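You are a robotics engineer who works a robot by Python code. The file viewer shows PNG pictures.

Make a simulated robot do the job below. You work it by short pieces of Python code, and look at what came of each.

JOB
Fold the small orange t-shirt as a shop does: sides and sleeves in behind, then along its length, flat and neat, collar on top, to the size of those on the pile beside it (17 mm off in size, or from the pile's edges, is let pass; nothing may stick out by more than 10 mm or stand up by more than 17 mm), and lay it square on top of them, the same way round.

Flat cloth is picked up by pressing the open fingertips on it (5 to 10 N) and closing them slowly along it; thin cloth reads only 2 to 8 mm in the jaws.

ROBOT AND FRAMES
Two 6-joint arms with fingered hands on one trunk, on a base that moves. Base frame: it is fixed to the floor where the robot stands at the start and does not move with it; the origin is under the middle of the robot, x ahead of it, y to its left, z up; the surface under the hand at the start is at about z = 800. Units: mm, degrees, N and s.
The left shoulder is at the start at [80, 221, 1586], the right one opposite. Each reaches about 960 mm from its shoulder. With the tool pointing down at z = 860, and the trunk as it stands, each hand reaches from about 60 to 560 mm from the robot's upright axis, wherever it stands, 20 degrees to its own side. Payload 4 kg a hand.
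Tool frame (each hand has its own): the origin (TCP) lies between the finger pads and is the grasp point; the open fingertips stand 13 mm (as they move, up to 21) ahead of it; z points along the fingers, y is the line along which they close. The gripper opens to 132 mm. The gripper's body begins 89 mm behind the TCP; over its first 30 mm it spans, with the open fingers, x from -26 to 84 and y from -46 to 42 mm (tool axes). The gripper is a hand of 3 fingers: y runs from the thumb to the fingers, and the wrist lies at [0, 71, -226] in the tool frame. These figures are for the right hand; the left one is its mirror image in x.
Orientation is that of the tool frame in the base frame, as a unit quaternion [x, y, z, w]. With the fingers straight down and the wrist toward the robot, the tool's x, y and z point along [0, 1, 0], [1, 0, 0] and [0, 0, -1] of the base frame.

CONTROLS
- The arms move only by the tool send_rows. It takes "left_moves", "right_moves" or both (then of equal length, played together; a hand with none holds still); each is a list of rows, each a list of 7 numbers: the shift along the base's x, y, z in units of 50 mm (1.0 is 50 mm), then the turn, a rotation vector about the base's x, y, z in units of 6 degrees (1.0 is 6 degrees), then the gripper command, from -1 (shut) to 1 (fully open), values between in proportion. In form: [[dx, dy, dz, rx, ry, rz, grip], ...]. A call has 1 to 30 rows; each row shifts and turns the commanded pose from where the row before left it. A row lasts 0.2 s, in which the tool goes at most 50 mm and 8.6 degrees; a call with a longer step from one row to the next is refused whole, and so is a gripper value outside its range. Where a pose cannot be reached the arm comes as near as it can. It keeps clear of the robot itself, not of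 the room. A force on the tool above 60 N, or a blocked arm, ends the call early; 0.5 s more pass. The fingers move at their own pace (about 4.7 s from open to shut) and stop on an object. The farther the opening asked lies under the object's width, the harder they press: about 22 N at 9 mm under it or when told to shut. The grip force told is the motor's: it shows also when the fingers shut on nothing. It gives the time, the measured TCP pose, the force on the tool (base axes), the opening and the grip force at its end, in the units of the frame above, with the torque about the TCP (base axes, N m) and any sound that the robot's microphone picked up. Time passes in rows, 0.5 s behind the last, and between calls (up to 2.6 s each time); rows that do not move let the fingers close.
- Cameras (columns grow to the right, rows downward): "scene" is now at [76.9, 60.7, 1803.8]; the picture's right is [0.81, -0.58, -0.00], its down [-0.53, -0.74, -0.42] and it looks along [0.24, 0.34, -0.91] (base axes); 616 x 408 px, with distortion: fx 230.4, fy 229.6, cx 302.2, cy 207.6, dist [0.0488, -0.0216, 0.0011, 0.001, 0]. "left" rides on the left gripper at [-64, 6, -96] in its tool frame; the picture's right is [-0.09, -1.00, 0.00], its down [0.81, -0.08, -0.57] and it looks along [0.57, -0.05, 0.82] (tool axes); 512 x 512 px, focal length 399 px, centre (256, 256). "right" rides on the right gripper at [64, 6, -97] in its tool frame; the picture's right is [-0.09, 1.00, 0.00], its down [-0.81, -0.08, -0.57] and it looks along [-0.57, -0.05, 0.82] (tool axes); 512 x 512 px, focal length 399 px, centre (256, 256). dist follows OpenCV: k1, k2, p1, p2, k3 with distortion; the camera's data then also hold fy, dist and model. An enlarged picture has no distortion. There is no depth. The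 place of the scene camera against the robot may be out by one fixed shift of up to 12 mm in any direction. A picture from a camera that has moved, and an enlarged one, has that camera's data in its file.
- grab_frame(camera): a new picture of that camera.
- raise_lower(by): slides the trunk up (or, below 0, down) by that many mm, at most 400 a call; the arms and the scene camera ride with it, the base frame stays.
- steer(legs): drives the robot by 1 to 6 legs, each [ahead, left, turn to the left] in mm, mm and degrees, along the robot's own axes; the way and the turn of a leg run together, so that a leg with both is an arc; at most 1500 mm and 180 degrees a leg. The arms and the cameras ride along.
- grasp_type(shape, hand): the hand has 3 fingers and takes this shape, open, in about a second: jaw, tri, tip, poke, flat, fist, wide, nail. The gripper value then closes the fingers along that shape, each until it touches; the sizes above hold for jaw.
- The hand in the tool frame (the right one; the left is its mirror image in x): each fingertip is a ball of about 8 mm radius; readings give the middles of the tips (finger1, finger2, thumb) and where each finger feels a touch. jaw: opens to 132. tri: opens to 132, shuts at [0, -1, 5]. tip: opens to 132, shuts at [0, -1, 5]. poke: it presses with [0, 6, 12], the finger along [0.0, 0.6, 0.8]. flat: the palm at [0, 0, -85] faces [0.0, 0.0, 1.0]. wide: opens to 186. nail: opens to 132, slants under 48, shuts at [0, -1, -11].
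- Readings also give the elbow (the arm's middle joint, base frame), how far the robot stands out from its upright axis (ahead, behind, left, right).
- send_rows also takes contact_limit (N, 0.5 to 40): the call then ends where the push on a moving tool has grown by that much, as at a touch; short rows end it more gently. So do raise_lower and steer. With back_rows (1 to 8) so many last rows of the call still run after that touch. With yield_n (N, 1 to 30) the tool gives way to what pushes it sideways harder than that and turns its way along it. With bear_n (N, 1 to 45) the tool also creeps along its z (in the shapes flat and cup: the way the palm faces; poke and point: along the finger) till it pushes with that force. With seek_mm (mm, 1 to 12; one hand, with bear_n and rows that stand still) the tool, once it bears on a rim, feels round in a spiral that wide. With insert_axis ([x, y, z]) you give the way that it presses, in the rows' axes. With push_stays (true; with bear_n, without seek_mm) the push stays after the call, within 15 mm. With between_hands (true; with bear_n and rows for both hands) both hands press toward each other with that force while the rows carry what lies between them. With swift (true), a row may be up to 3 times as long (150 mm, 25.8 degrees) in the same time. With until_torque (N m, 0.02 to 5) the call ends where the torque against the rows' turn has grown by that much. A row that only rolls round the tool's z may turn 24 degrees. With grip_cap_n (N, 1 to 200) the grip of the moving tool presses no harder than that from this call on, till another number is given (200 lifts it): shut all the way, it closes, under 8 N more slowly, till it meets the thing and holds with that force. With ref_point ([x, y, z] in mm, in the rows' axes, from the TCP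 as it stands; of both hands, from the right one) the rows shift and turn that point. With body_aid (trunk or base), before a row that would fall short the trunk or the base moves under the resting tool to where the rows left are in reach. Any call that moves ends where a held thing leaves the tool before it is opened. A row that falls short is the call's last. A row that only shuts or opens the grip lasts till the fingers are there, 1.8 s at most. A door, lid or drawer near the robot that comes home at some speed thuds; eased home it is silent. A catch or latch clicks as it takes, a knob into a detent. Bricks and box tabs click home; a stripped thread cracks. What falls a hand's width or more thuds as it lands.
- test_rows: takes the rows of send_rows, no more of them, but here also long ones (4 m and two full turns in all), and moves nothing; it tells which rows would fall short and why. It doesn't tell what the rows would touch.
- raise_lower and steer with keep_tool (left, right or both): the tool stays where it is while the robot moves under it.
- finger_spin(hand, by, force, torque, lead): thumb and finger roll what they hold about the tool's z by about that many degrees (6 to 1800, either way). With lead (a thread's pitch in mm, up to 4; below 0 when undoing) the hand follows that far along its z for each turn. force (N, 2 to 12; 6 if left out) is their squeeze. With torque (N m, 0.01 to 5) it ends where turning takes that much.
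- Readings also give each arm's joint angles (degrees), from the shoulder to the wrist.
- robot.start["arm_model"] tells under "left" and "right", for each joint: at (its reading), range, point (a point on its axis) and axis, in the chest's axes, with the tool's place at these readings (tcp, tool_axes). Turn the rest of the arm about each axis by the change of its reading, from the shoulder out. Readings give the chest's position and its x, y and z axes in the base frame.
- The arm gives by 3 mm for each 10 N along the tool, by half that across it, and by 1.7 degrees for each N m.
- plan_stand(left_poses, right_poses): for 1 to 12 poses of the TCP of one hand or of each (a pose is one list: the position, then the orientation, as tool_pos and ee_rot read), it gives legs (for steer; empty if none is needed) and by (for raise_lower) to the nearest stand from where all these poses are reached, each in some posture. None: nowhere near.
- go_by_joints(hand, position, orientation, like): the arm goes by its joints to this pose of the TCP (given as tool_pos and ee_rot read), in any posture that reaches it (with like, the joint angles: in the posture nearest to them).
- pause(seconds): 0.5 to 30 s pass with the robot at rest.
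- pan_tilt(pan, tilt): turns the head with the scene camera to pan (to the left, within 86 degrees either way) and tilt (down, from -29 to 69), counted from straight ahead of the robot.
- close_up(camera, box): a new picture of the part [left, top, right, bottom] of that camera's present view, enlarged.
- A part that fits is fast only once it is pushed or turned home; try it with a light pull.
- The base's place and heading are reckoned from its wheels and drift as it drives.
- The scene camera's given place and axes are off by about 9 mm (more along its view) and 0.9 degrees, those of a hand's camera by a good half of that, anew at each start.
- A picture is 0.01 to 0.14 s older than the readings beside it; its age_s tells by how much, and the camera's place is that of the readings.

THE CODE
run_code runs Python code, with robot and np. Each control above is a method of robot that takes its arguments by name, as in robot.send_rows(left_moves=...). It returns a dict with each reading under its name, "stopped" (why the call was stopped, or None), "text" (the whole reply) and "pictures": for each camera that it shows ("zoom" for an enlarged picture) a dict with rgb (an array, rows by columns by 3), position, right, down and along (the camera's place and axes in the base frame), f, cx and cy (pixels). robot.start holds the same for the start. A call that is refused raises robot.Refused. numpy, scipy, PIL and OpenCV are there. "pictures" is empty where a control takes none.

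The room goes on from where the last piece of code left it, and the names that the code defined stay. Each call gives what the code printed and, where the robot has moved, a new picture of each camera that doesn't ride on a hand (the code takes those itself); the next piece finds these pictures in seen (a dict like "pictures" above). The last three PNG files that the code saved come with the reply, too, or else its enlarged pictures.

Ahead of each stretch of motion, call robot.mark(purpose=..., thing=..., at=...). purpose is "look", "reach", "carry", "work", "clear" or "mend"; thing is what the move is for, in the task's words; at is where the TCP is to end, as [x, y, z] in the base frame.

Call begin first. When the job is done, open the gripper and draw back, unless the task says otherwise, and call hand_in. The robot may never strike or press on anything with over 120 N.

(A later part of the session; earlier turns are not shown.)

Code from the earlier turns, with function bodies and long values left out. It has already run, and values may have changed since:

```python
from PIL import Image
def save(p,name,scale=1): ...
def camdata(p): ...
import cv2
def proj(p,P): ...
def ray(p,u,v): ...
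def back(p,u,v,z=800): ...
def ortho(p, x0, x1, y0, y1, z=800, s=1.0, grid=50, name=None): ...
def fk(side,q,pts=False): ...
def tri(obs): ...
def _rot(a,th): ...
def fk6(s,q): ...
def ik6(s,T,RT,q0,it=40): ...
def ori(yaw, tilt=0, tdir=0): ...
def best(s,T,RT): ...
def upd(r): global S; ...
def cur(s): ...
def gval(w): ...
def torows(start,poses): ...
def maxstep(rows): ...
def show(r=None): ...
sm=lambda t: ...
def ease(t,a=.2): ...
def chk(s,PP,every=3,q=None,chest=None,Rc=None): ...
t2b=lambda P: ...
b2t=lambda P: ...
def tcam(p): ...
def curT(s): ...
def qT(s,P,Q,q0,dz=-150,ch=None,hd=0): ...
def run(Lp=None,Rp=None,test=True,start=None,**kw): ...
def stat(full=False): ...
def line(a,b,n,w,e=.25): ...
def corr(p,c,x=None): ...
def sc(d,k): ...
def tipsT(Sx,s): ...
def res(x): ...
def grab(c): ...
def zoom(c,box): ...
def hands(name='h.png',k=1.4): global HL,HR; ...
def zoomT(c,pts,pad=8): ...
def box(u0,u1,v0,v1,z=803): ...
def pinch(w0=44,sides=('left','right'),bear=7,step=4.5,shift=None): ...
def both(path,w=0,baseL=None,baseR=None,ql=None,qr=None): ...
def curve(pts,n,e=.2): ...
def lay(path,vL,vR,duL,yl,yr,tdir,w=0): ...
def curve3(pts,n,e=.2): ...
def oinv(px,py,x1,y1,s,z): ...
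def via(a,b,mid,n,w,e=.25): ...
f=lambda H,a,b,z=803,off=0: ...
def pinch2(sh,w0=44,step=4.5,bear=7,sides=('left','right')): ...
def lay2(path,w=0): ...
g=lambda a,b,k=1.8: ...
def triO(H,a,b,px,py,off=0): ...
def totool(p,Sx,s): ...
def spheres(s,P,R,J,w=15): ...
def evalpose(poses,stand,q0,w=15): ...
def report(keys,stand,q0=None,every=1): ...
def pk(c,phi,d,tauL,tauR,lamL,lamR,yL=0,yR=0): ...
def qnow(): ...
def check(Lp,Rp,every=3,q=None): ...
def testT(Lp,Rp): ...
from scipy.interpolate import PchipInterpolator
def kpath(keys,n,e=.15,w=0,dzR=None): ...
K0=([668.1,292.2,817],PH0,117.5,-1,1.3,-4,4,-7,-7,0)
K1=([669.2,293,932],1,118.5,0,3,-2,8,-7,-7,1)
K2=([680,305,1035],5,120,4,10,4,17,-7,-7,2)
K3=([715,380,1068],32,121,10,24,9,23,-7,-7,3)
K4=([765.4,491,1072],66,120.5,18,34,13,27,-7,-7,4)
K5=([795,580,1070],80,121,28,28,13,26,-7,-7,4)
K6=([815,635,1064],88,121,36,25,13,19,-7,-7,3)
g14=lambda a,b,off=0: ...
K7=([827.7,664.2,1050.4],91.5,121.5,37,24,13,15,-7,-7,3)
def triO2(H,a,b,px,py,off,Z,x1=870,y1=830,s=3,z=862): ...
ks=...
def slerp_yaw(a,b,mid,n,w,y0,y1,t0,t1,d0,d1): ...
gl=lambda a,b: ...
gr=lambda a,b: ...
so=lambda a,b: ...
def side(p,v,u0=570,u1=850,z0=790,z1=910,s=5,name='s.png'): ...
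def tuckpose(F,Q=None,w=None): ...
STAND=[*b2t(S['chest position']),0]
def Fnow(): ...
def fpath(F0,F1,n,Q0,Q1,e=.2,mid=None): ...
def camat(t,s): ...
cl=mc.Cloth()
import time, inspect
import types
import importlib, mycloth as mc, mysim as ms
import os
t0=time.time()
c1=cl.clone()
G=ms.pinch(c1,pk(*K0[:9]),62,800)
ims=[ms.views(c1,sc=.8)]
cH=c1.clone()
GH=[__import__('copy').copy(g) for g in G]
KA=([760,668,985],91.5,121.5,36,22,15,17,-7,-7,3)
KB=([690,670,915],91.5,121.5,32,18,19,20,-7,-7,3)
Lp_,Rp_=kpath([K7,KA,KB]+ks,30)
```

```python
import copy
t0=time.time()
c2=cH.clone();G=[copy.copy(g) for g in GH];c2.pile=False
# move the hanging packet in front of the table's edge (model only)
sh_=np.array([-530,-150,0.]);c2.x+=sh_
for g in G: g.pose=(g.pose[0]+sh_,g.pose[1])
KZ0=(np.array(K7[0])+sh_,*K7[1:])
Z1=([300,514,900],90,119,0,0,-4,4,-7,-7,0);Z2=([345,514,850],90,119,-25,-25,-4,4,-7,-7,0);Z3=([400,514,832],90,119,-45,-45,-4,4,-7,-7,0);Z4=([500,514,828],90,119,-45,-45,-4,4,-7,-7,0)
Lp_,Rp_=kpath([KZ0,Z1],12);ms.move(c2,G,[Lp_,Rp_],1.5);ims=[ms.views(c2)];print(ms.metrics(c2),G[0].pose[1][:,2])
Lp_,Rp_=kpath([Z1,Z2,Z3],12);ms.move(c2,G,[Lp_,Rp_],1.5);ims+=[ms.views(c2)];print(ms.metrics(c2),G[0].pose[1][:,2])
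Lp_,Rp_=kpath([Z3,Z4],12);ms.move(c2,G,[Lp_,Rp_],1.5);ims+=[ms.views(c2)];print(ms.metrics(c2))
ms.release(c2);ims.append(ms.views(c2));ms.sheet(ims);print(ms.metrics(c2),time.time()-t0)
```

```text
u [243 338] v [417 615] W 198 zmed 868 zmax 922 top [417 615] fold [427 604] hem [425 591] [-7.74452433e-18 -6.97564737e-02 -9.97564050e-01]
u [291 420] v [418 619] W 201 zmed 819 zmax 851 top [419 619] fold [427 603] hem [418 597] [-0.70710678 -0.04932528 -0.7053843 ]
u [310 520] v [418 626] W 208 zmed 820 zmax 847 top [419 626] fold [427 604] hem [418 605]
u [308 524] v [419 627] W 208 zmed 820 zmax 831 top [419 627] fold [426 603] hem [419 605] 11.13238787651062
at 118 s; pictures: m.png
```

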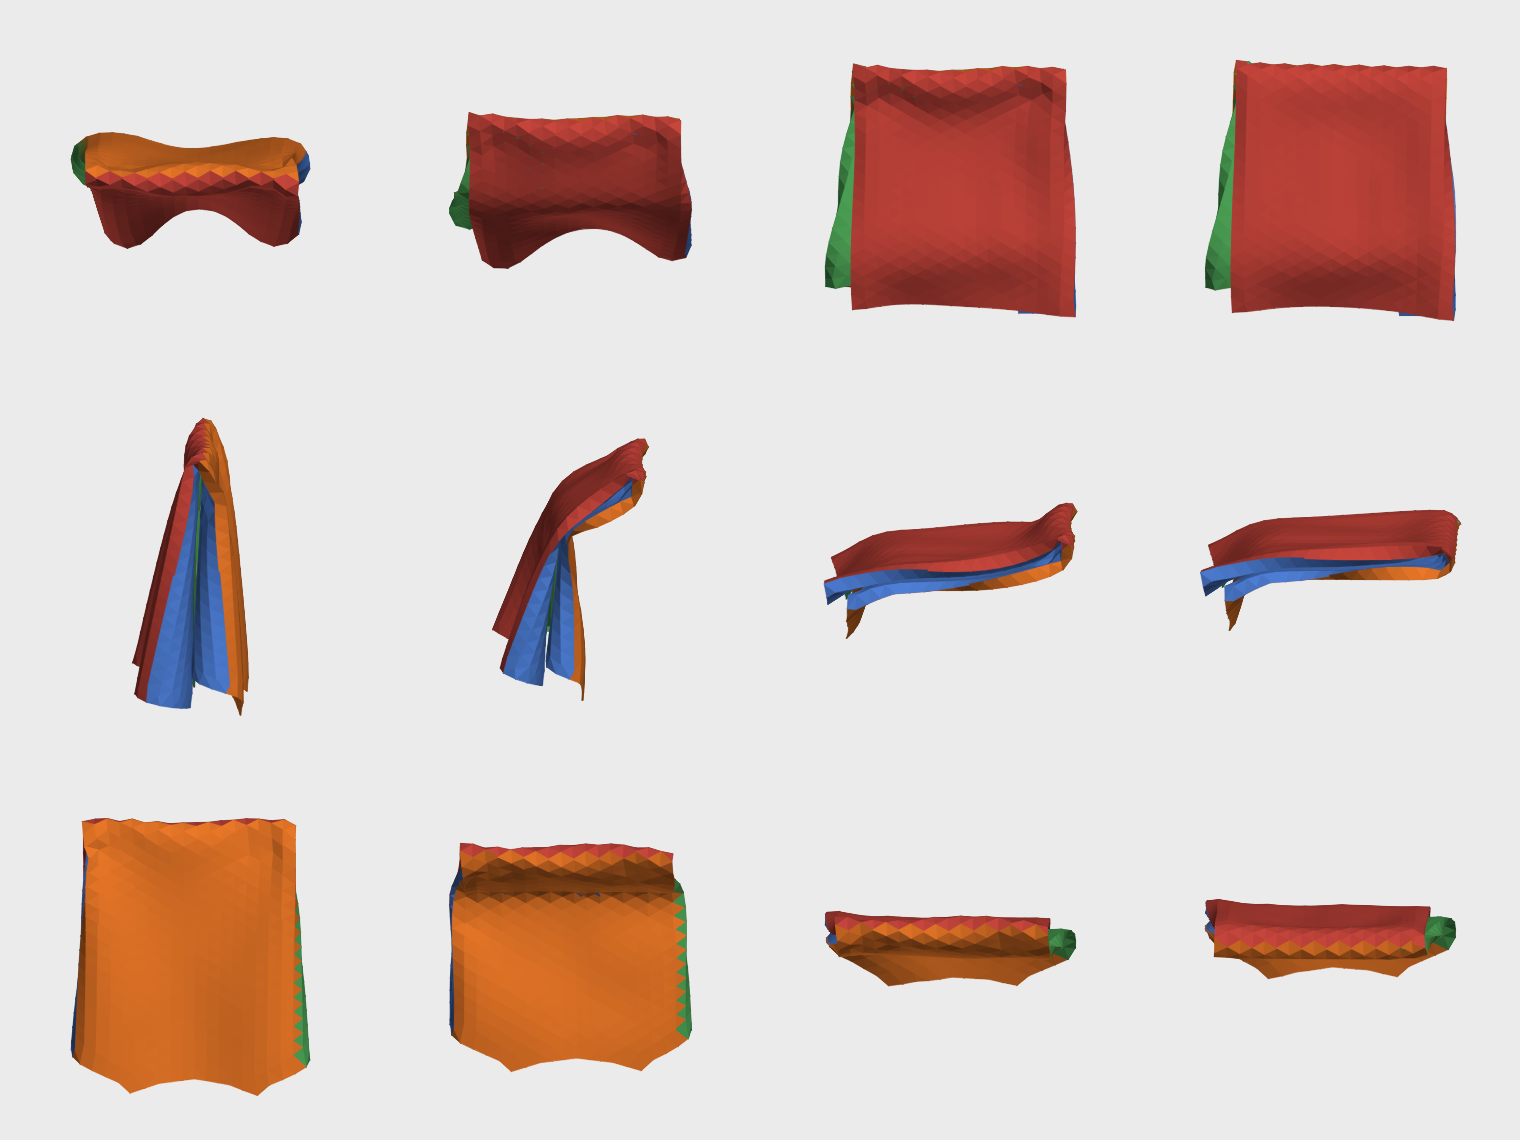

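```python
src=open('mycloth.py').read()
if 'caps' not in src:
    src=src.replace("s.ext=None\n","s.ext=None;s.caps=None;s.mup=1.1;s.xc=np.zeros((n,3))\n",1)
    src=src.replace("            x,v=s.x,s.v\n","""            x,v=s.x,s.v;ci=None
            if s.caps is not None:
                A,B,r=s.caps(b/nb);A2,B2,_r=s.caps((b+1)/nb);e=B-A
                k=np.clip(np.einsum('ijk,jk->ij',x[:,None]-A[None],e)/dot(e,e),0,1);C=A[None]+k[...,None]*e[None];d=np.linalg.norm(x[:,None]-C,axis=2)-r
                j=d.argmin(1);ar=np.arange(s.n);ci=np.nonzero(d[ar,j]<s.th/2+2)[0];j=j[ci];k=k[ci,j][:,None];Cc=C[ci,j]
                cn=x[ci]-Cc;cn/=np.linalg.norm(cn,axis=1)[:,None]+1e-9;cv=(A2[j]+k*(B2-A2)[j]-Cc)/(sub*dt);cr=r[j]+s.th/2;cxx=s.xc[ci];s.xc[:]=0
""",1)
    src=src.replace("                v+=F*im;","""                if ci is not None and len(ci):
                    rv=v[ci]-cv;Cc=Cc+cv*dt;pen=cr-dot(x[ci]-Cc,cn);N=np.where(pen>0,np.maximum(kg*pen-3*cc*dot(rv,cn),0),0)
                    cxx+=rv*dt;cxx-=cn*dot(cxx,cn)[:,None];ft=kg*.5*cxx;ln=np.sqrt(dot(ft,ft))+1e-9;sc=np.minimum(1,s.mup*N/ln);cxx*=sc[:,None]
                    F[ci]+=cn*N[:,None]-ft*sc[:,None]
                v+=F*im;""",1)
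    src=src.replace("s.xg[s.gi]=s.gx\n","s.xg[s.gi]=s.gx\n            if ci is not None: s.xc[ci]=cxx\n",1).replace("('x','v','xi','xg')","('x','v','xi','xg','xc')")
    src+='''
def packet(c,top=(87,112),low=(87,112),mid=(81,95),rot=(5,0),yf=236,v0=683,u0=598):
    X,Y=c.M.T;th=c.th+.3;p=c.M.copy();z=np.zeros(c.n)
    for k,(sg,gap) in enumerate(((1,2*th),(-1,th))):
        pass
    for k,(sg,gap) in enumerate(((1,th),(-1,2*th))):
        r=gap/2;sl=np.where(Y<yf,-(top[k]-mid[k])/205,(low[k]-mid[k])/210);hw=mid[k]+sl*(Y-yf)
        nx=np.c_[sg*np.ones(c.n),-sl];nx/=np.linalg.norm(nx,axis=1)[:,None]
        q=(sg*X-(hw-2-r))*np.abs(nx[:,0]);m=q>0;an=np.minimum(q[m]/r,np.pi)
        w=np.clip(np.abs(Y[m]-yf)/40,0,1)[:,None];d=nx[m]*np.c_[np.ones(m.sum()),w]
        p[m]=c.M[m]+d*(-q[m]+r*np.sin(an)-np.maximum(q[m]-np.pi*r,0))[:,None];z[m]=-r*(1-np.cos(an))
    R0=2.5*th;s_=yf-p[:,1];rr=R0+z;L=np.pi*R0*.35;ph=np.clip(s_/L,-1,1)*np.pi/2;ex=np.maximum(np.abs(s_)-L,0)
    U=R0-rr*np.cos(ph)+ex;Z=rr*np.sin(ph);a=np.radians(np.where(s_>0,rot[0],rot[1]))
    c.x=np.c_[u0+U-p[:,0]*np.sin(a)*np.clip(ex/60,0,1),v0+p[:,0]+ex*np.sin(a),837+th/2+R0+Z];c.v[:]=0
'''
    open('mycloth.py','w').write(src)
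open('mysim.py','a').write('''
def fingers(P,R,w):
    A=[];B=[];r=[]
    for x,sg in((12,1),(-12,1),(0,-1)):
        t=np.array([x,sg*(w/2+8),5.]);k=np.array([x,sg*max(w/2+14,22),-35.]);b=np.array([x,sg*36,-85.])
        A+=[t,k];B+=[k,b];r+=[8.5,10]
    return P+np.array(A)@R.T,P+np.array(B)@R.T,np.array(r)
def capfn(paths):
    def fn(t):
        o=[]
        for pa in paths:
            P,R=interp(pa,t);o.append(fingers(P,R,np.interp(t,np.linspace(0,1,len(pa)),[p[2] for p in pa])))
        return tuple(np.concatenate([a[i] for a in o]) for i in range(3))
    return fn
def go(cl,paths,T,G=None,damp=8.):
    # paths: full lists of (P,R,w), one for each hand; G: Hold or None for each hand
    cl.caps=capfn([pa for i,pa in enumerate(paths) if not(G and G[i])]) if not G or not all(G) else None
    gs=[(g,pa) for g,pa in zip(G or [],paths) if g]
    if gs: move(cl,[g for g,_ in gs],[pa[1:] for _,pa in gs],T,damp)
    else: cl.run(T,damp=damp)
    cl.caps=None
def clamp(cl,P,R,rad=12,hw=16):
    L=(cl.x-P)@R;idx=np.nonzero((abs(L[:,0])<hw)&(abs(L[:,1])<12)&(abs(L[:,2]-3)<rad))[0];return Hold(cl,idx,P,R)
def section(cl,axis,val,c,sc=1.8,size=380,caps=None):
    im=np.full((size//2,size,3),245,np.uint8);x=cl.x;d=x[:,axis]-val;Mc=cl.M[cl.T].mean(1)
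    pj=(lambda X:(size/2-sc*(X[1]-c[1]),size/4-sc*(X[2]-c[2]))) if axis==0 else (lambda X:(size/2+sc*(X[0]-c[0]),size/4-sc*(X[2]-c[2])))
    I=lambda p:tuple(int(round(a*16)) for a in p)
    for k in np.nonzero((d[cl.T].min(1)<0)&(d[cl.T].max(1)>0))[0]:
        t=cl.T[k];ps=[x[a]+(x[b]-x[a])*d[a]/(d[a]-d[b]) for a,b in((t[0],t[1]),(t[1],t[2]),(t[2],t[0])) if d[a]*d[b]<0]
        col=(235,120,40) if Mc[k,1]<232 else (170,40,40)
        if abs(Mc[k,0]+7)>97: col=(40,150,60) if Mc[k,0]>0 else (50,100,220)
        if len(ps)==2: cv2.line(im,I(pj(ps[0])),I(pj(ps[1])),col,2,cv2.LINE_AA,4)
    cv2.line(im,I(pj([600,589,837])),I(pj([806,769,837])),(0,0,0),1,cv2.LINE_AA,4)
    if caps is not None:
        for a,b in zip(caps[0],caps[1]): cv2.line(im,I(pj(a)),I(pj(b)),(90,90,90),1,cv2.LINE_AA,4)
        for a in caps[0][::2]: cv2.circle(im,I(pj(a)),int(8*sc*16),(90,90,90),1,cv2.LINE_AA,4)
    return im
def view2(cl,caps=None,c=(705,679,865),us=(765,700),sc=1.5):
    c=np.array(c,float)
    return np.vstack([cl.draw([0,-1,0],[1,0,0],c,380,1.2)]+[section(cl,0,u,c,sc,caps=caps) for u in us]+[section(cl,1,690,c,sc)])
''')
importlib.reload(mc);importlib.reload(ms)
t0=time.time()
pk0=mc.Cloth(ell=20,muc=.9,mut=.4,th=5.);mc.packet(pk0);ims=[ms.view2(pk0)]
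pk0.run(.3,damp=80);pk0.run(.6,damp=12);ims.append(ms.view2(pk0));print(ms.metrics(pk0),time.time()-t0);ims.append(ms.view2(c1));ms.sheet(ims)
```

```text
Traceback (most recent call last):
  File "code74", line 74, in <module>
    importlib.reload(mc);importlib.reload(ms)
    ~~~~~~~~~~~~~~~~^^^^
ImportError: module mycloth not in sys.modules
at 118 s; pictures: none, as the robot has not moved
```

```python
def loadm(n):
    m=types.ModuleType(n);exec(open(n+'.py').read(),m.__dict__);return m
mc=loadm('mycloth');ms=loadm('mysim')
t0=time.time()
pk0=mc.Cloth(ell=20,muc=.9,mut=.4,th=5.);mc.packet(pk0);ims=[ms.view2(pk0)]
pk0.run(.3,damp=80);pk0.run(.6,damp=12);ims.append(ms.view2(pk0));print(ms.metrics(pk0),time.time()-t0);ims.append(ms.view2(c1));ms.sheet(ims)
```

```text
u [598 831] v [573 783] W 210 zmed 859 zmax 867 top [591 783] fold [589 763] hem [573 766] 2.5272181034088135
at 118 s; pictures: m.png
```

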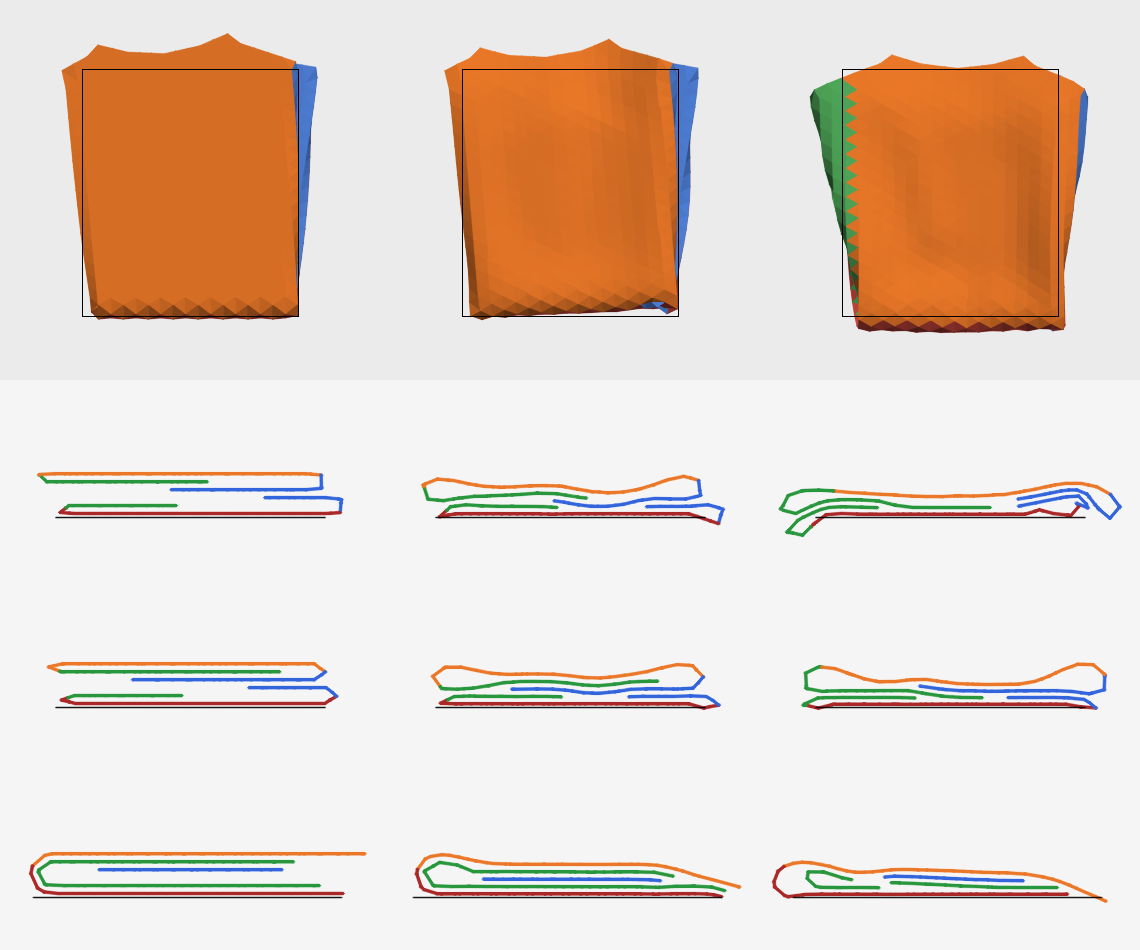

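```python
def fposeM(F,tilt,w,yaw=-90):
    R=ori(yaw,tilt,yaw+180);return (np.array(F,float)-R@[0,w/2+8,5],R,w)
def tposeM(Tt,tilt,w,yaw=-90):
    R=ori(yaw,tilt,yaw+180);return (np.array(Tt,float)-R@[0,-w/2-8,5],R,w)
def halfw(c):
    o=[]
    for y0,y1 in((35,60),(90,120),(150,180),(330,360),(420,446)):
        m=(c.M[:,1]>y0)&(c.M[:,1]<y1);o.append((int(round(c.x[m,1].min())),int(round(c.x[m,1].max()))))
    return o
t0=time.time();ims=[]
c=pk0.clone();c.mup=1.1
pa=[fposeM([755,555,866],52,80),fposeM([755,585,860],52,80),fposeM([755,610,860],52,80),fposeM([755,630,862],52,80)]
ms.go(c,[pa[:3]],1.2);ims.append(ms.view2(c,ms.fingers(*pa[2]),us=(755,700)));print(halfw(c))
ms.go(c,[pa[2:]],.6);ims.append(ms.view2(c,ms.fingers(*pa[3]),us=(755,700)));print(halfw(c))
pb=[fposeM([755,630,862],52,w) for w in(80,40)];ms.go(c,[pb],.6);ims.append(ms.view2(c,ms.fingers(*pb[-1]),us=(755,700)));print(halfw(c))
pb=[fposeM([755,630,862],52,w) for w in(40,14)];ms.go(c,[pb],.6);ims.append(ms.view2(c,ms.fingers(*pb[-1]),us=(755,700)));print(halfw(c))
ms.sheet(ims);print(time.time()-t0)
```

```text
[(603, 780), (607, 774), (596, 768), (580, 766), (574, 766)]
[(627, 780), (622, 775), (603, 768), (580, 766), (575, 766)]
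[(627, 780), (622, 775), (603, 768), (580, 766), (575, 766)]
[(623, 781), (621, 775), (603, 768), (580, 766), (575, 766)]
8.67605996131897
at 118 s; pictures: m.png
```

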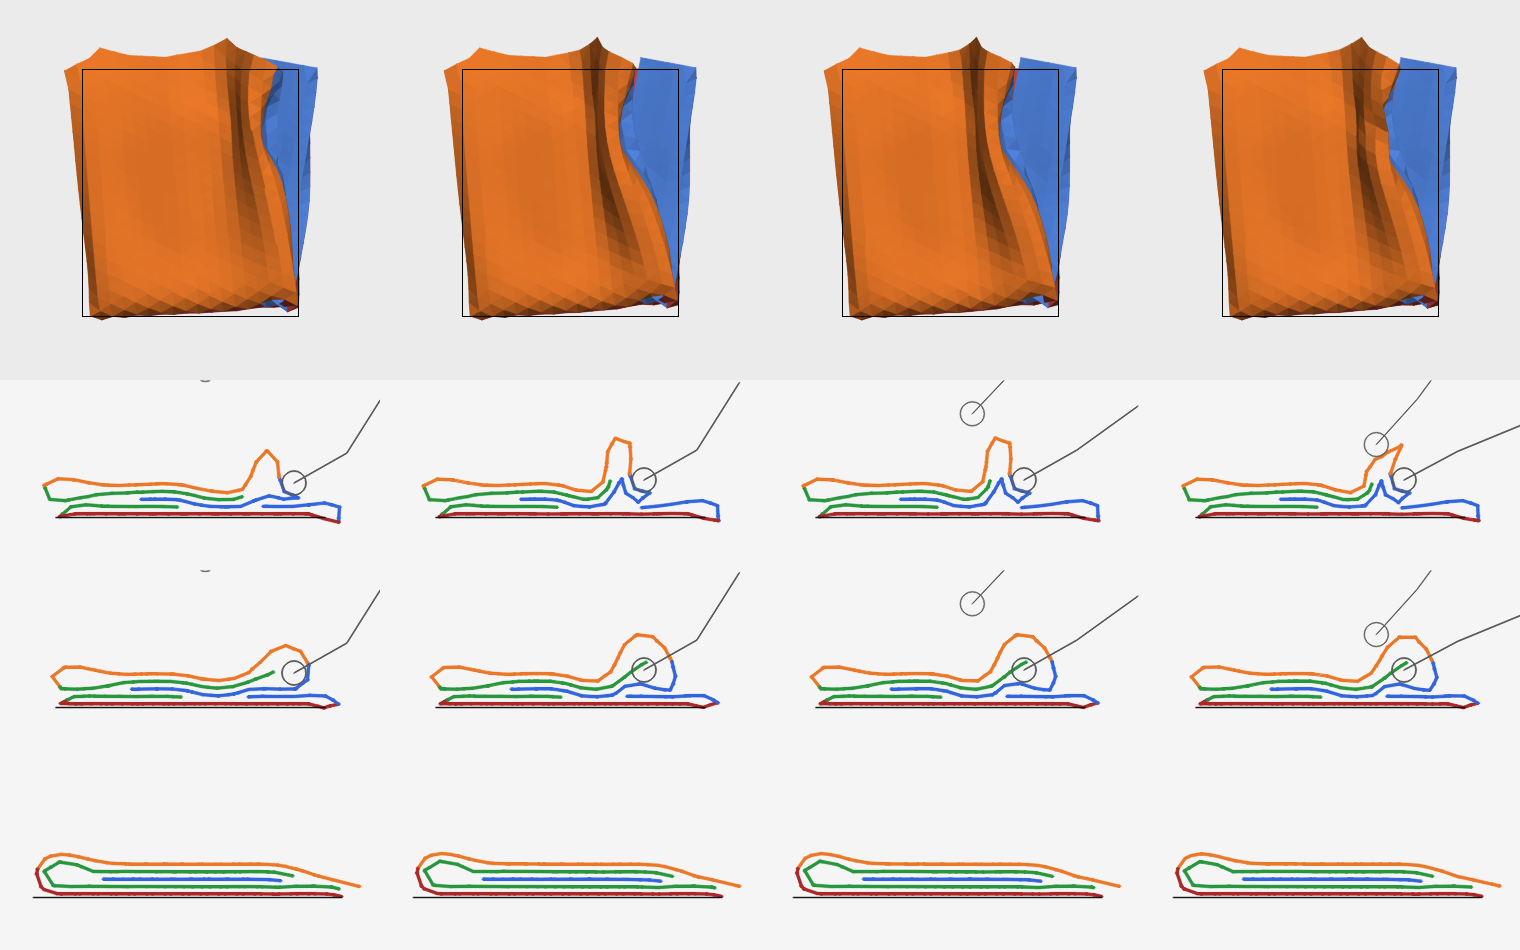

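```python
def trial(c0,zf=851,vpush=612,zp=866,vend=598,zend=866,lift=25,up=755,tilt=35,show=True,mup=1.1,tend=60,du=0):
    c=c0.clone();c.mup=mup;ims=[];V=lambda p=None:ims.append(ms.view2(c,ms.fingers(*p) if p else None,us=(up,700))) if show else None
    pa=[fposeM([up,v,zf],52,80) for v in(555,587)];ms.go(c,[pa],.8)
    pa=[pa[-1],fposeM([up,vpush,zf+2],45,70)];ms.go(c,[pa],.7);V(pa[-1]);print('push',halfw(c))
    pb=[pa[-1],fposeM([up,vpush,zp],tilt,50),fposeM([up,vpush+2,zp],tilt,10)];ms.go(c,[pb],1.);V(pb[-1])
    g=ms.clamp(c,*pb[-1][:2]);print('held x',np.round(np.sort(c.M[g.idx,0])).astype(int),'y',np.unique(c.M[g.idx,1]>240))
    pc=[pb[-1],fposeM([up+du/2,(vpush+vend)/2,zp+lift],(tilt+tend)/2,10),fposeM([up+du,vend-4,zp+lift*.6],tend,10),fposeM([up+du,vend,zend],tend,10)]
    ms.go(c,[pc],1.5,[g]);V(pc[-1]);print('pull',halfw(c))
    ms.release(c);V();print('end',halfw(c),ms.metrics(c))
    return c,ims
t0=time.time();c3,ims=trial(pk0,vend=588,zend=858);ms.sheet(ims);print(time.time()-t0)
```

```text
push [(607, 782), (608, 776), (596, 769), (584, 767), (583, 768)]
held x [-125 -125 -125 -114 -114 -104 -104 -104  -94  -83  -83  -83  -73  -73
  -73  248  259] y [False]
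pull [(581, 744), (581, 745), (577, 747), (574, 760), (572, 764)]
end [(564, 746), (567, 747), (574, 747), (574, 760), (572, 764)] u [608 836] v [562 764] W 202 zmed 860 zmax 868 top [562 748] fold [577 751] hem [572 764]
12.056959390640259
at 118 s; pictures: m.png
```

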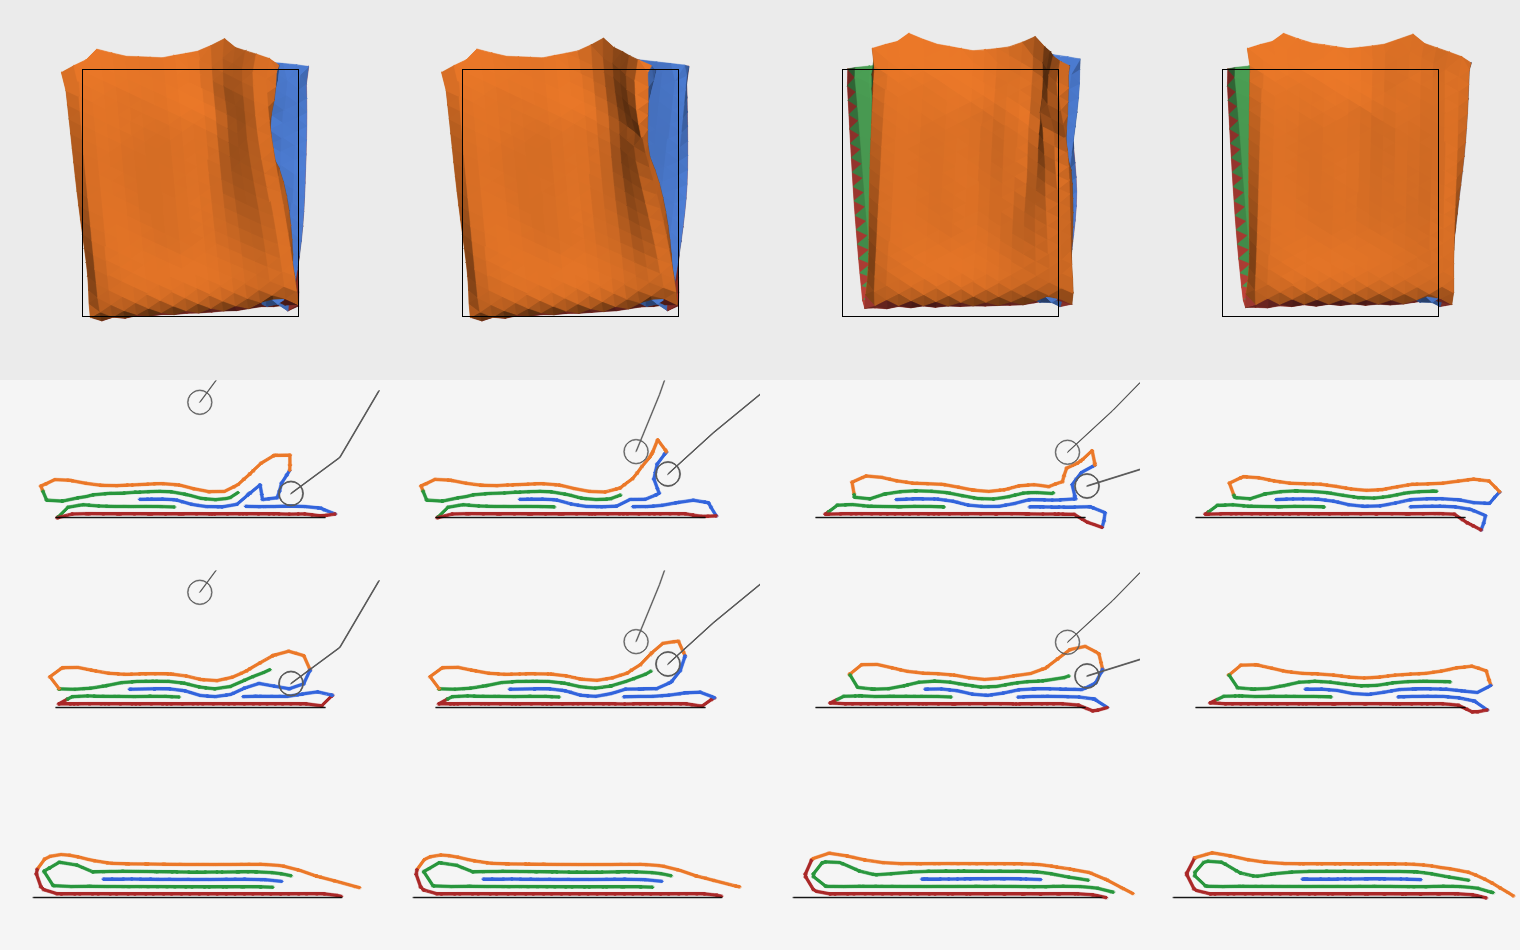

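```python
zr=zoom('right',[280,0,512,232]);save(zr,'a.png',1)
zs=zoomT('scene',box(590,830,560,790,860));save(zs,'b.png',1)
print(zr['rgb'].shape,zs['rgb'].shape,HR['position'],HR['along'])
def front(p,u,v0=550,v1=810,z0=810,z1=920,s=5,name='f.png'):
    V=v0+(np.arange(int((v1-v0)*s))+.5)/s;Z=z1-(np.arange(int((z1-z0)*s))+.5)/s
    P=np.stack(np.broadcast_arrays(u*np.ones((1,1)),V[None,:],Z[:,None]),-1)
    uv=np.nan_to_num(proj(p,P),nan=-10).astype(np.float32);im=cv2.remap(np.asarray(p['rgb']).astype(np.uint8),uv[...,0],uv[...,1],cv2.INTER_CUBIC);ov=im.copy()
    for z in range(z0,z1+1,10): cv2.line(ov,(0,int((z1-z)*s)),(im.shape[1],int((z1-z)*s)),(0,255,255),1)
    for v in range(v0+10,v1+1,20): cv2.line(ov,(int((v-v0)*s),0),(int((v-v0)*s),im.shape[0]),(0,255,255),1)
    im=cv2.addWeighted(ov,.25,im,.75,0)
    for z in range(z0,z1+1,10): cv2.putText(im,str(z),(2,int((z1-z)*s)-2),0,.45,(255,255,255),1,cv2.LINE_AA)
    for v in range(v0+10,v1+1,20): cv2.putText(im,str(v),(int((v-v0)*s)+2,12),0,.45,(255,255,255),1,cv2.LINE_AA)
    if name: Image.fromarray(im).save(name)
    return im
front(HR,785,s=5);
```

```text
(512, 512, 3) (411, 616, 3) [801.12653757 518.14575163 946.58049726] [-0.38613493  0.79755871 -0.4635035 ]
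at 118 s; pictures: a.png, b.png, f.png
```

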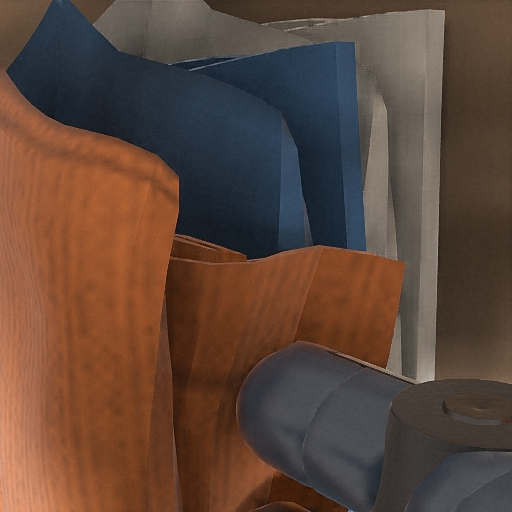

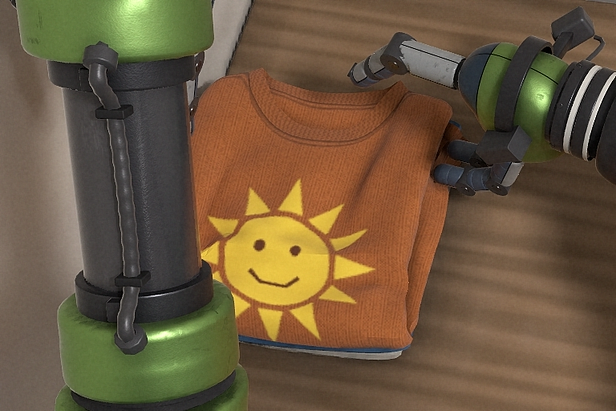

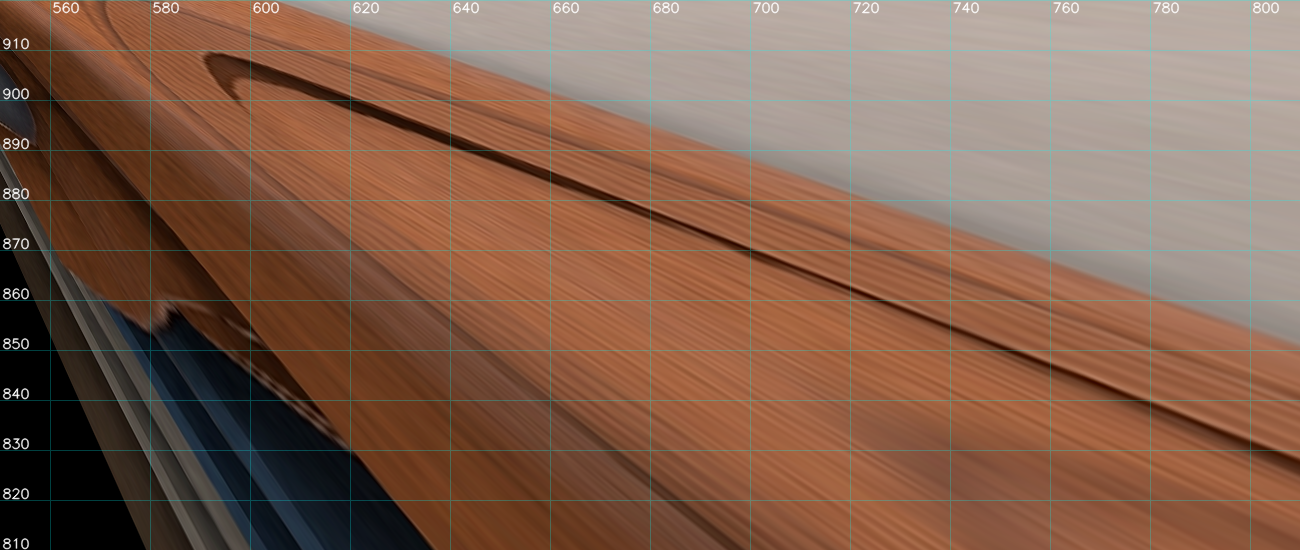

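```python
def mkpk(ell=20,muc=.9,mut=.4,th=5.,h=12.,top=(89,113),low=(87,113),rot=(5,0)):
    c=mc.Cloth(ell=ell,muc=muc,mut=mut,th=th,h=h);mc.packet(c,top=top,low=low,rot=rot,yf=238,u0=594);c.run(.3,damp=80);c.run(.5,damp=12);return c
def abc(c,c0):
    M=c.M;o=[]
    for x,y in((170,110),(0,100),(-200,120),(140,420),(0,420),(-150,420)):
        i=np.linalg.norm(M-[x,y],axis=1).argmin();o.append(int(round(c0.x[i,1]-c.x[i,1])))
    return o
def trial(c0,zf=852,vpush=612,zp=866,d=22,lift=25,up=755,tilt=35,show=True,mup=1.1,tend=55,zend=862):
    c=c0.clone();c.mup=mup;ims=[];V=lambda p=None:ims.append(ms.view2(c,ms.fingers(*p) if p else None,us=(765,715))) if show else None
    pa=[fposeM([up,v,zf],52,80) for v in(555,587)];ms.go(c,[pa],.6)
    pa=[pa[-1],fposeM([up,vpush,zf+2],45,70)];ms.go(c,[pa],.6)
    pb=[pa[-1],fposeM([up,vpush,zp],tilt,50),fposeM([up,vpush+2,zp],tilt,10)];ms.go(c,[pb],.8);V(pb[-1])
    g=ms.clamp(c,*pb[-1][:2]);xs=c.M[g.idx];print(' held',np.unique(np.round(xs[xs[:,1]<238,0]/10)*10).astype(int),'lower',(xs[:,1]>238).sum())
    vend=vpush-d
    pc=[pb[-1],fposeM([up,vpush,zp+lift],tilt,10),fposeM([up,vend,zp+lift*.7],tend,10),fposeM([up,vend,zend],tend,10)]
    ms.go(c,[pc],1.3,[g]);ms.release(c,.4);V();print(' end',halfw(c),'abc',abc(c,c0),ms.metrics(c))
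    return c,ims
t0=time.time();pk1=mkpk();print(halfw(pk1),ms.metrics(pk1));IM=[]
for kw in(dict(up=755,d=16),dict(up=720,d=16),dict(up=735,vpush=630,zp=862,d=26)):
    print(kw);c3,ims=trial(pk1,**kw);IM+=ims
ms.sheet([cv2.resize(i,None,fx=.75,fy=.75,interpolation=cv2.INTER_AREA) for i in IM]);print(time.time()-t0)
```

```text
[(589, 780), (591, 774), (590, 768), (580, 766), (572, 766)] u [594 829] v [572 783] W 211 zmed 859 zmax 868 top [589 783] fold [589 763] hem [572 766]
{'up': 755, 'd': 16}
 held [-120 -110 -100  -90  -80  -70  250  260] lower 0
 end [(578, 762), (579, 757), (583, 756), (578, 763), (570, 765)] abc [15, 17, 7, 3, 2, 5] u [600 830] v [568 765] W 196 zmed 861 zmax 869 top [576 762] fold [585 758] hem [568 765]
{'up': 720, 'd': 16}
 held [-120 -110 -100  -80  -70  240  250] lower 0
 end [(572, 763), (574, 755), (576, 750), (571, 754), (569, 758)] abc [17, 20, 14, 10, 8, 11] u [596 828] v [567 764] W 196 zmed 860 zmax 867 top [572 764] fold [574 747] hem [567 758]
{'up': 735, 'vpush': 630, 'zp': 862, 'd': 26}
 held [-160 -150 -140 -120 -110 -100  -60  -50  230  240  260] lower 0
 end [(553, 741), (560, 742), (568, 745), (575, 761), (571, 765)] abc [31, 32, 31, 3, 2, 6] u [601 832] v [552 765] W 212 zmed 859 zmax 868 top [552 742] fold [576 752] hem [569 765]
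30.679738521575928
at 118 s; pictures: m.png
```

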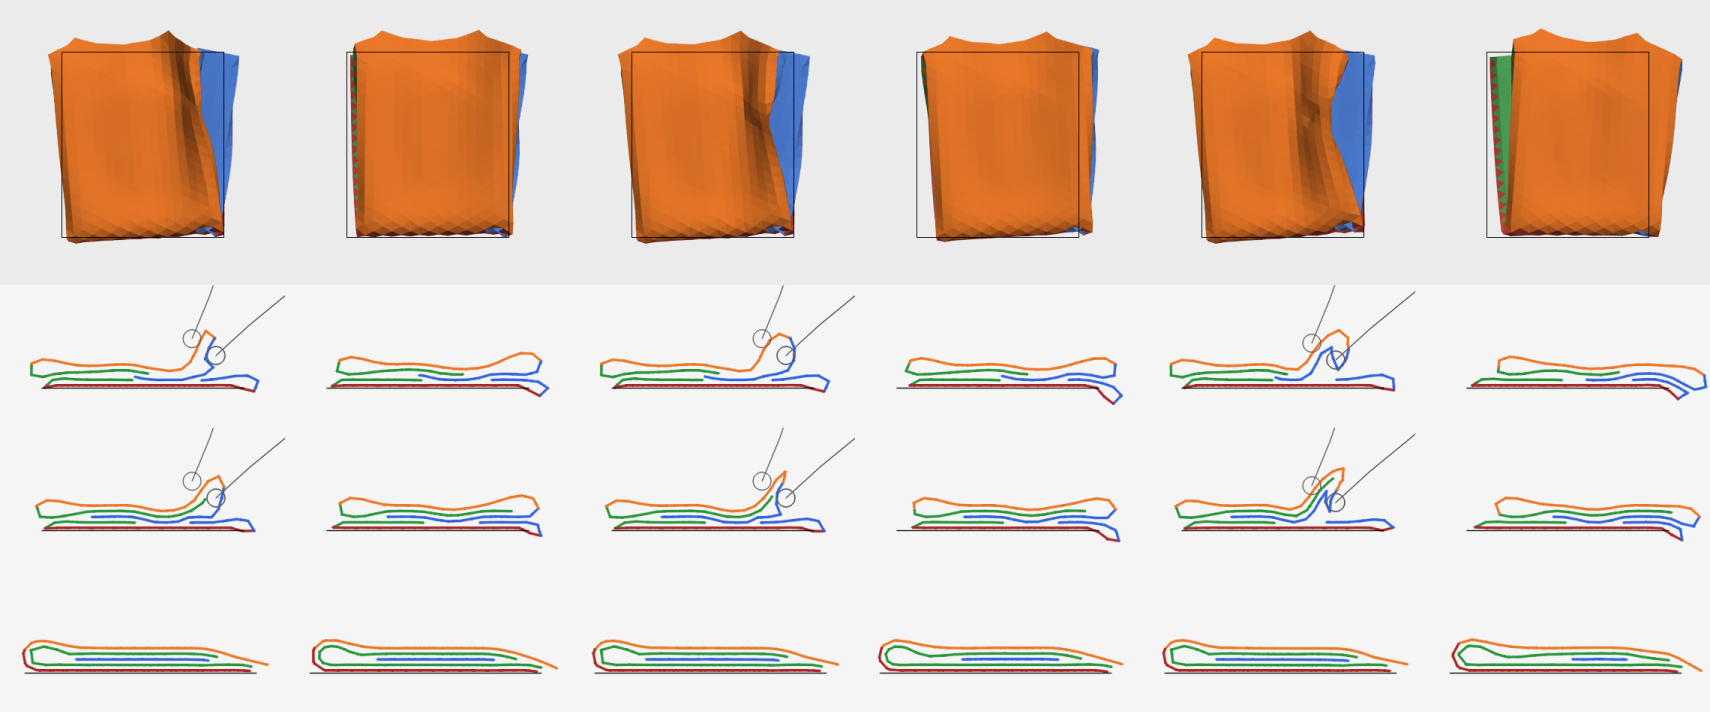

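```python
q=qnow()
for Rt,Ry in((25,-90),(35,-90),(35,-97),(45,-97)):
    Rp_=fposeM([765,600,905],Rt,10,Ry)
    for Lt,Ly in((45,180),(45,195),(55,180),(55,165),(45,165)):
        Lp_=fposeM([745,585,852],Lt,10,Ly)
        qs,es,dm,ij,wl,wi,tb=evalpose([Lp_[:2],Rp_[:2]],STAND,q,15)
        print(Rt,Ry,Lt,Ly,qs[0].round().astype(int),qs[1].round().astype(int),np.round(es),'gap',round(dm),tuple(map(int,ij)),'wall',round(wl),'tb',round(tb))
```

```text
25 -90 45 180 [-11 -13 108 -48 -15 172] [-28  33  62  60 -67 107] [216.   0.] gap -14 (10, 4) wall 115 tb 43
25 -90 45 195 [-25  -5 103 -73 -42 172] [-28  33  62  60 -67 107] [308.   0.] gap -13 (10, 4) wall 123 tb 43
25 -90 55 180 [ -7 -15  98  30  14 151] [-28  33  62  60 -67 107] [0. 0.] gap -8 (10, 4) wall 116 tb 39
25 -90 55 165 [  5 -14  97 121 -23  58] [-28  33  62  60 -67 107] [0. 0.] gap -7 (10, 4) wall 97 tb 39
25 -90 45 165 [  4 -13 102  77 -19 102] [-28  33  62  60 -67 107] [0. 0.] gap -16 (10, 4) wall 102 tb 43
35 -90 45 180 [-11 -13 108 -48 -15 172] [-25  31  61  73 -66  99] [216.   0.] gap -10 (10, 4) wall 115 tb 43
35 -90 45 195 [-25  -5 103 -73 -42 172] [-25  31  61  73 -66  99] [308.   0.] gap -9 (10, 4) wall 123 tb 43
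35 -90 55 180 [ -7 -15  98  30  14 151] [-25  31  61  73 -66  99] [0. 0.] gap -5 (10, 4) wall 116 tb 39
35 -90 55 165 [  5 -14  97 121 -23  58] [-25  31  61  73 -66  99] [0. 0.] gap -4 (10, 4) wall 97 tb 39
35 -90 45 165 [  4 -13 102  77 -19 102] [-25  31  61  73 -66  99] [0. 0.] gap -11 (10, 4) wall 102 tb 43
35 -97 45 180 [-11 -13 108 -48 -15 172] [-27  27  67  70 -59 104] [216.   0.] gap -11 (10, 4) wall 115 tb 43
35 -97 45 195 [-25  -5 103 -73 -42 172] [-27  27  67  70 -59 104] [308.   0.] gap -10 (10, 4) wall 123 tb 43
35 -97 55 180 [ -7 -15  98  30  14 151] [-27  27  67  70 -59 104] [0. 0.] gap -7 (10, 4) wall 116 tb 39
35 -97 55 165 [  5 -14  97 121 -23  58] [-27  27  67  70 -59 104] [0. 0.] gap -7 (10, 4) wall 97 tb 39
35 -97 45 165 [  4 -13 102  77 -19 102] [-27  27  67  70 -59 104] [0. 0.] gap -12 (10, 4) wall 102 tb 43
45 -97 45 180 [-11 -13 108 -48 -15 172] [-24  25  64  84 -59  92] [216.   0.] gap -7 (10, 4) wall 115 tb 43
45 -97 45 195 [-25  -5 103 -73 -42 172] [-24  25  64  84 -59  92] [308.   0.] gap -6 (10, 4) wall 123 tb 43
45 -97 55 180 [ -7 -15  98  30  14 151] [-24  25  64  84 -59  92] [0. 0.] gap -4 (10, 4) wall 116 tb 39
45 -97 55 165 [  5 -14  97 121 -23  58] [-24  25  64  84 -59  92] [0. 0.] gap -4 (10, 4) wall 97 tb 39
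45 -97 45 165 [  4 -13 102  77 -19 102] [-24  25  64  84 -59  92] [0. 0.] gap -8 (10, 4) wall 102 tb 43
at 118 s; pictures: none, as the robot has not moved
```

```python
def fp(keys,n,e=.2):
    # keys: (F,tilt,w,yaw); F = middle of the two finger tips
    A=np.array([np.r_[k[0],k[1:]] for k in keys],float)
    d=np.r_[0,np.cumsum(np.sqrt((np.diff(A[:,:3],axis=0)**2).sum(1)+np.diff(A[:,3])**2+(.5*np.diff(A[:,4]))**2+np.diff(A[:,5])**2))]
    f_=PchipInterpolator(d,A);out=[]
    for i in range(1,n+1):
        a=f_(min(1,float(ease(i/n,e)) if e else i/n)*d[-1]);out.append(fposeM(a[:3],a[3],a[4],a[5]))
    return out
F0=Fnow();print(F0,fposeM(F0,52,80,-104)[0],curT('right')[0])
Rp=fp([(F0,52,80,-104),([757,593,860],42,69,-99),([762,603,866],31,58,-93)],10)
Lh_=[(*curT('left'),132)]*len(Rp);check(Lh_,Rp,3)
robot.mark(purpose='mend',thing='small orange t-shirt',at=list(map(float,t2b(Rp[-1][0]))))
run(None,Rp);stat();hands()
```

```text
[753.45039366 587.36503805 851.64275768] [759.64642396 612.21595824 892.54558123] [759.48894351 612.46340681 892.4       ]
0 [ 716.  703. 1045.] [760. 613. 893.] [  7  12 125   0 -93 160] [-26  21  62  97 -51  80] [0. 0.] gap 67 (2, 10) wall 36 tb 22
3 [ 716.  703. 1045.] [761. 619. 892.] [  7  12 125   0 -93 160] [-27  25  62  85 -53  90] [0. 0.] gap 58 (2, 10) wall 36 tb 31
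6 [ 716.  703. 1045.] [762. 627. 891.] [  7  12 125   0 -93 160] [-28  29  59  75 -57  97] [0. 0.] gap 56 (2, 10) wall 36 tb 40
9 [ 716.  703. 1045.] [764. 632. 889.] [  7  12 125   0 -93 160] [-29  32  55  69 -59  99] [0. 0.] gap 60 (2, 10) wall 36 tb 45
min gap, wall, table, max dq [56. 36. 22.  4.]
t 120.7 stopped None
left [ 715.7  703.2 1045.2] yaw 171.6 z [ 0.09  0.23 -0.97] F [ 0.1 -0.6  0.7] w 131.6 gf 0.1 q [  6.  12. 126.  -0. -93. 160.]
   tips [[645.2, 726.7, 1039.6], [641.8, 703.7, 1033.8], [791.1, 693.1, 1044.8]] {}
right [763.2 633.3 888.9] yaw -92.8 z [ 0.02  0.51 -0.86] F [ 0.2 -0.6 -0.6] w 57.4 gf 0.1 q [-29.  32.  57.  69. -60. 100.]
   tips [[773.9, 604.0, 865.6], [749.8, 605.3, 864.8], [765.2, 667.9, 905.2]] {}
at 121 s; pictures: scene, h.png
```

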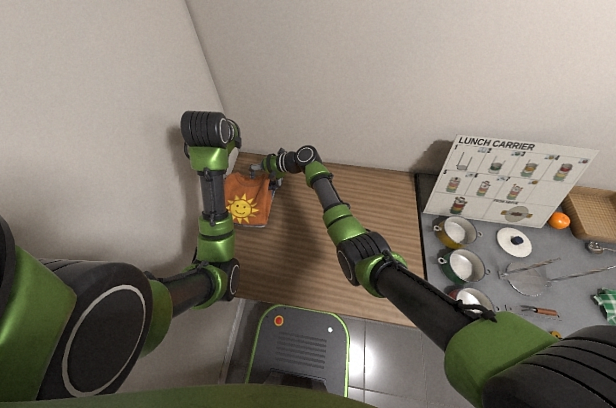

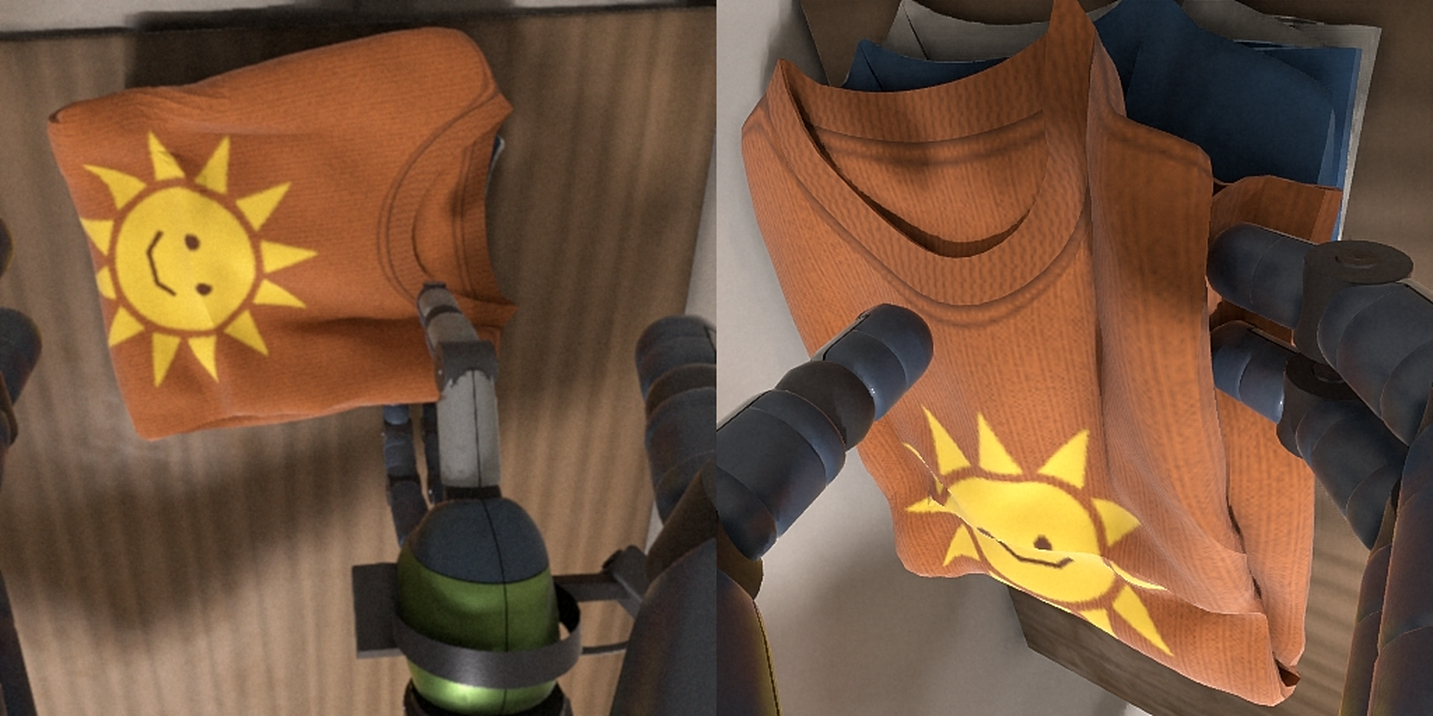

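```python
zr=zoom('right',[230,20,490,280]);zr2=zoom('right',[250,250,500,500])
Image.fromarray(np.hstack([zr['rgb'],zr2['rgb']]).astype(np.uint8)).resize((1434,717),Image.LANCZOS).save('a.png')
zs=zoomT('scene',box(590,830,560,790,860));save(zs,'b.png',1.8)
ortho(HL,560,860,540,810,z=870,s=3,grid=20,name='o.png');
```

```text
at 121 s; pictures: a.png, b.png, o.png
```

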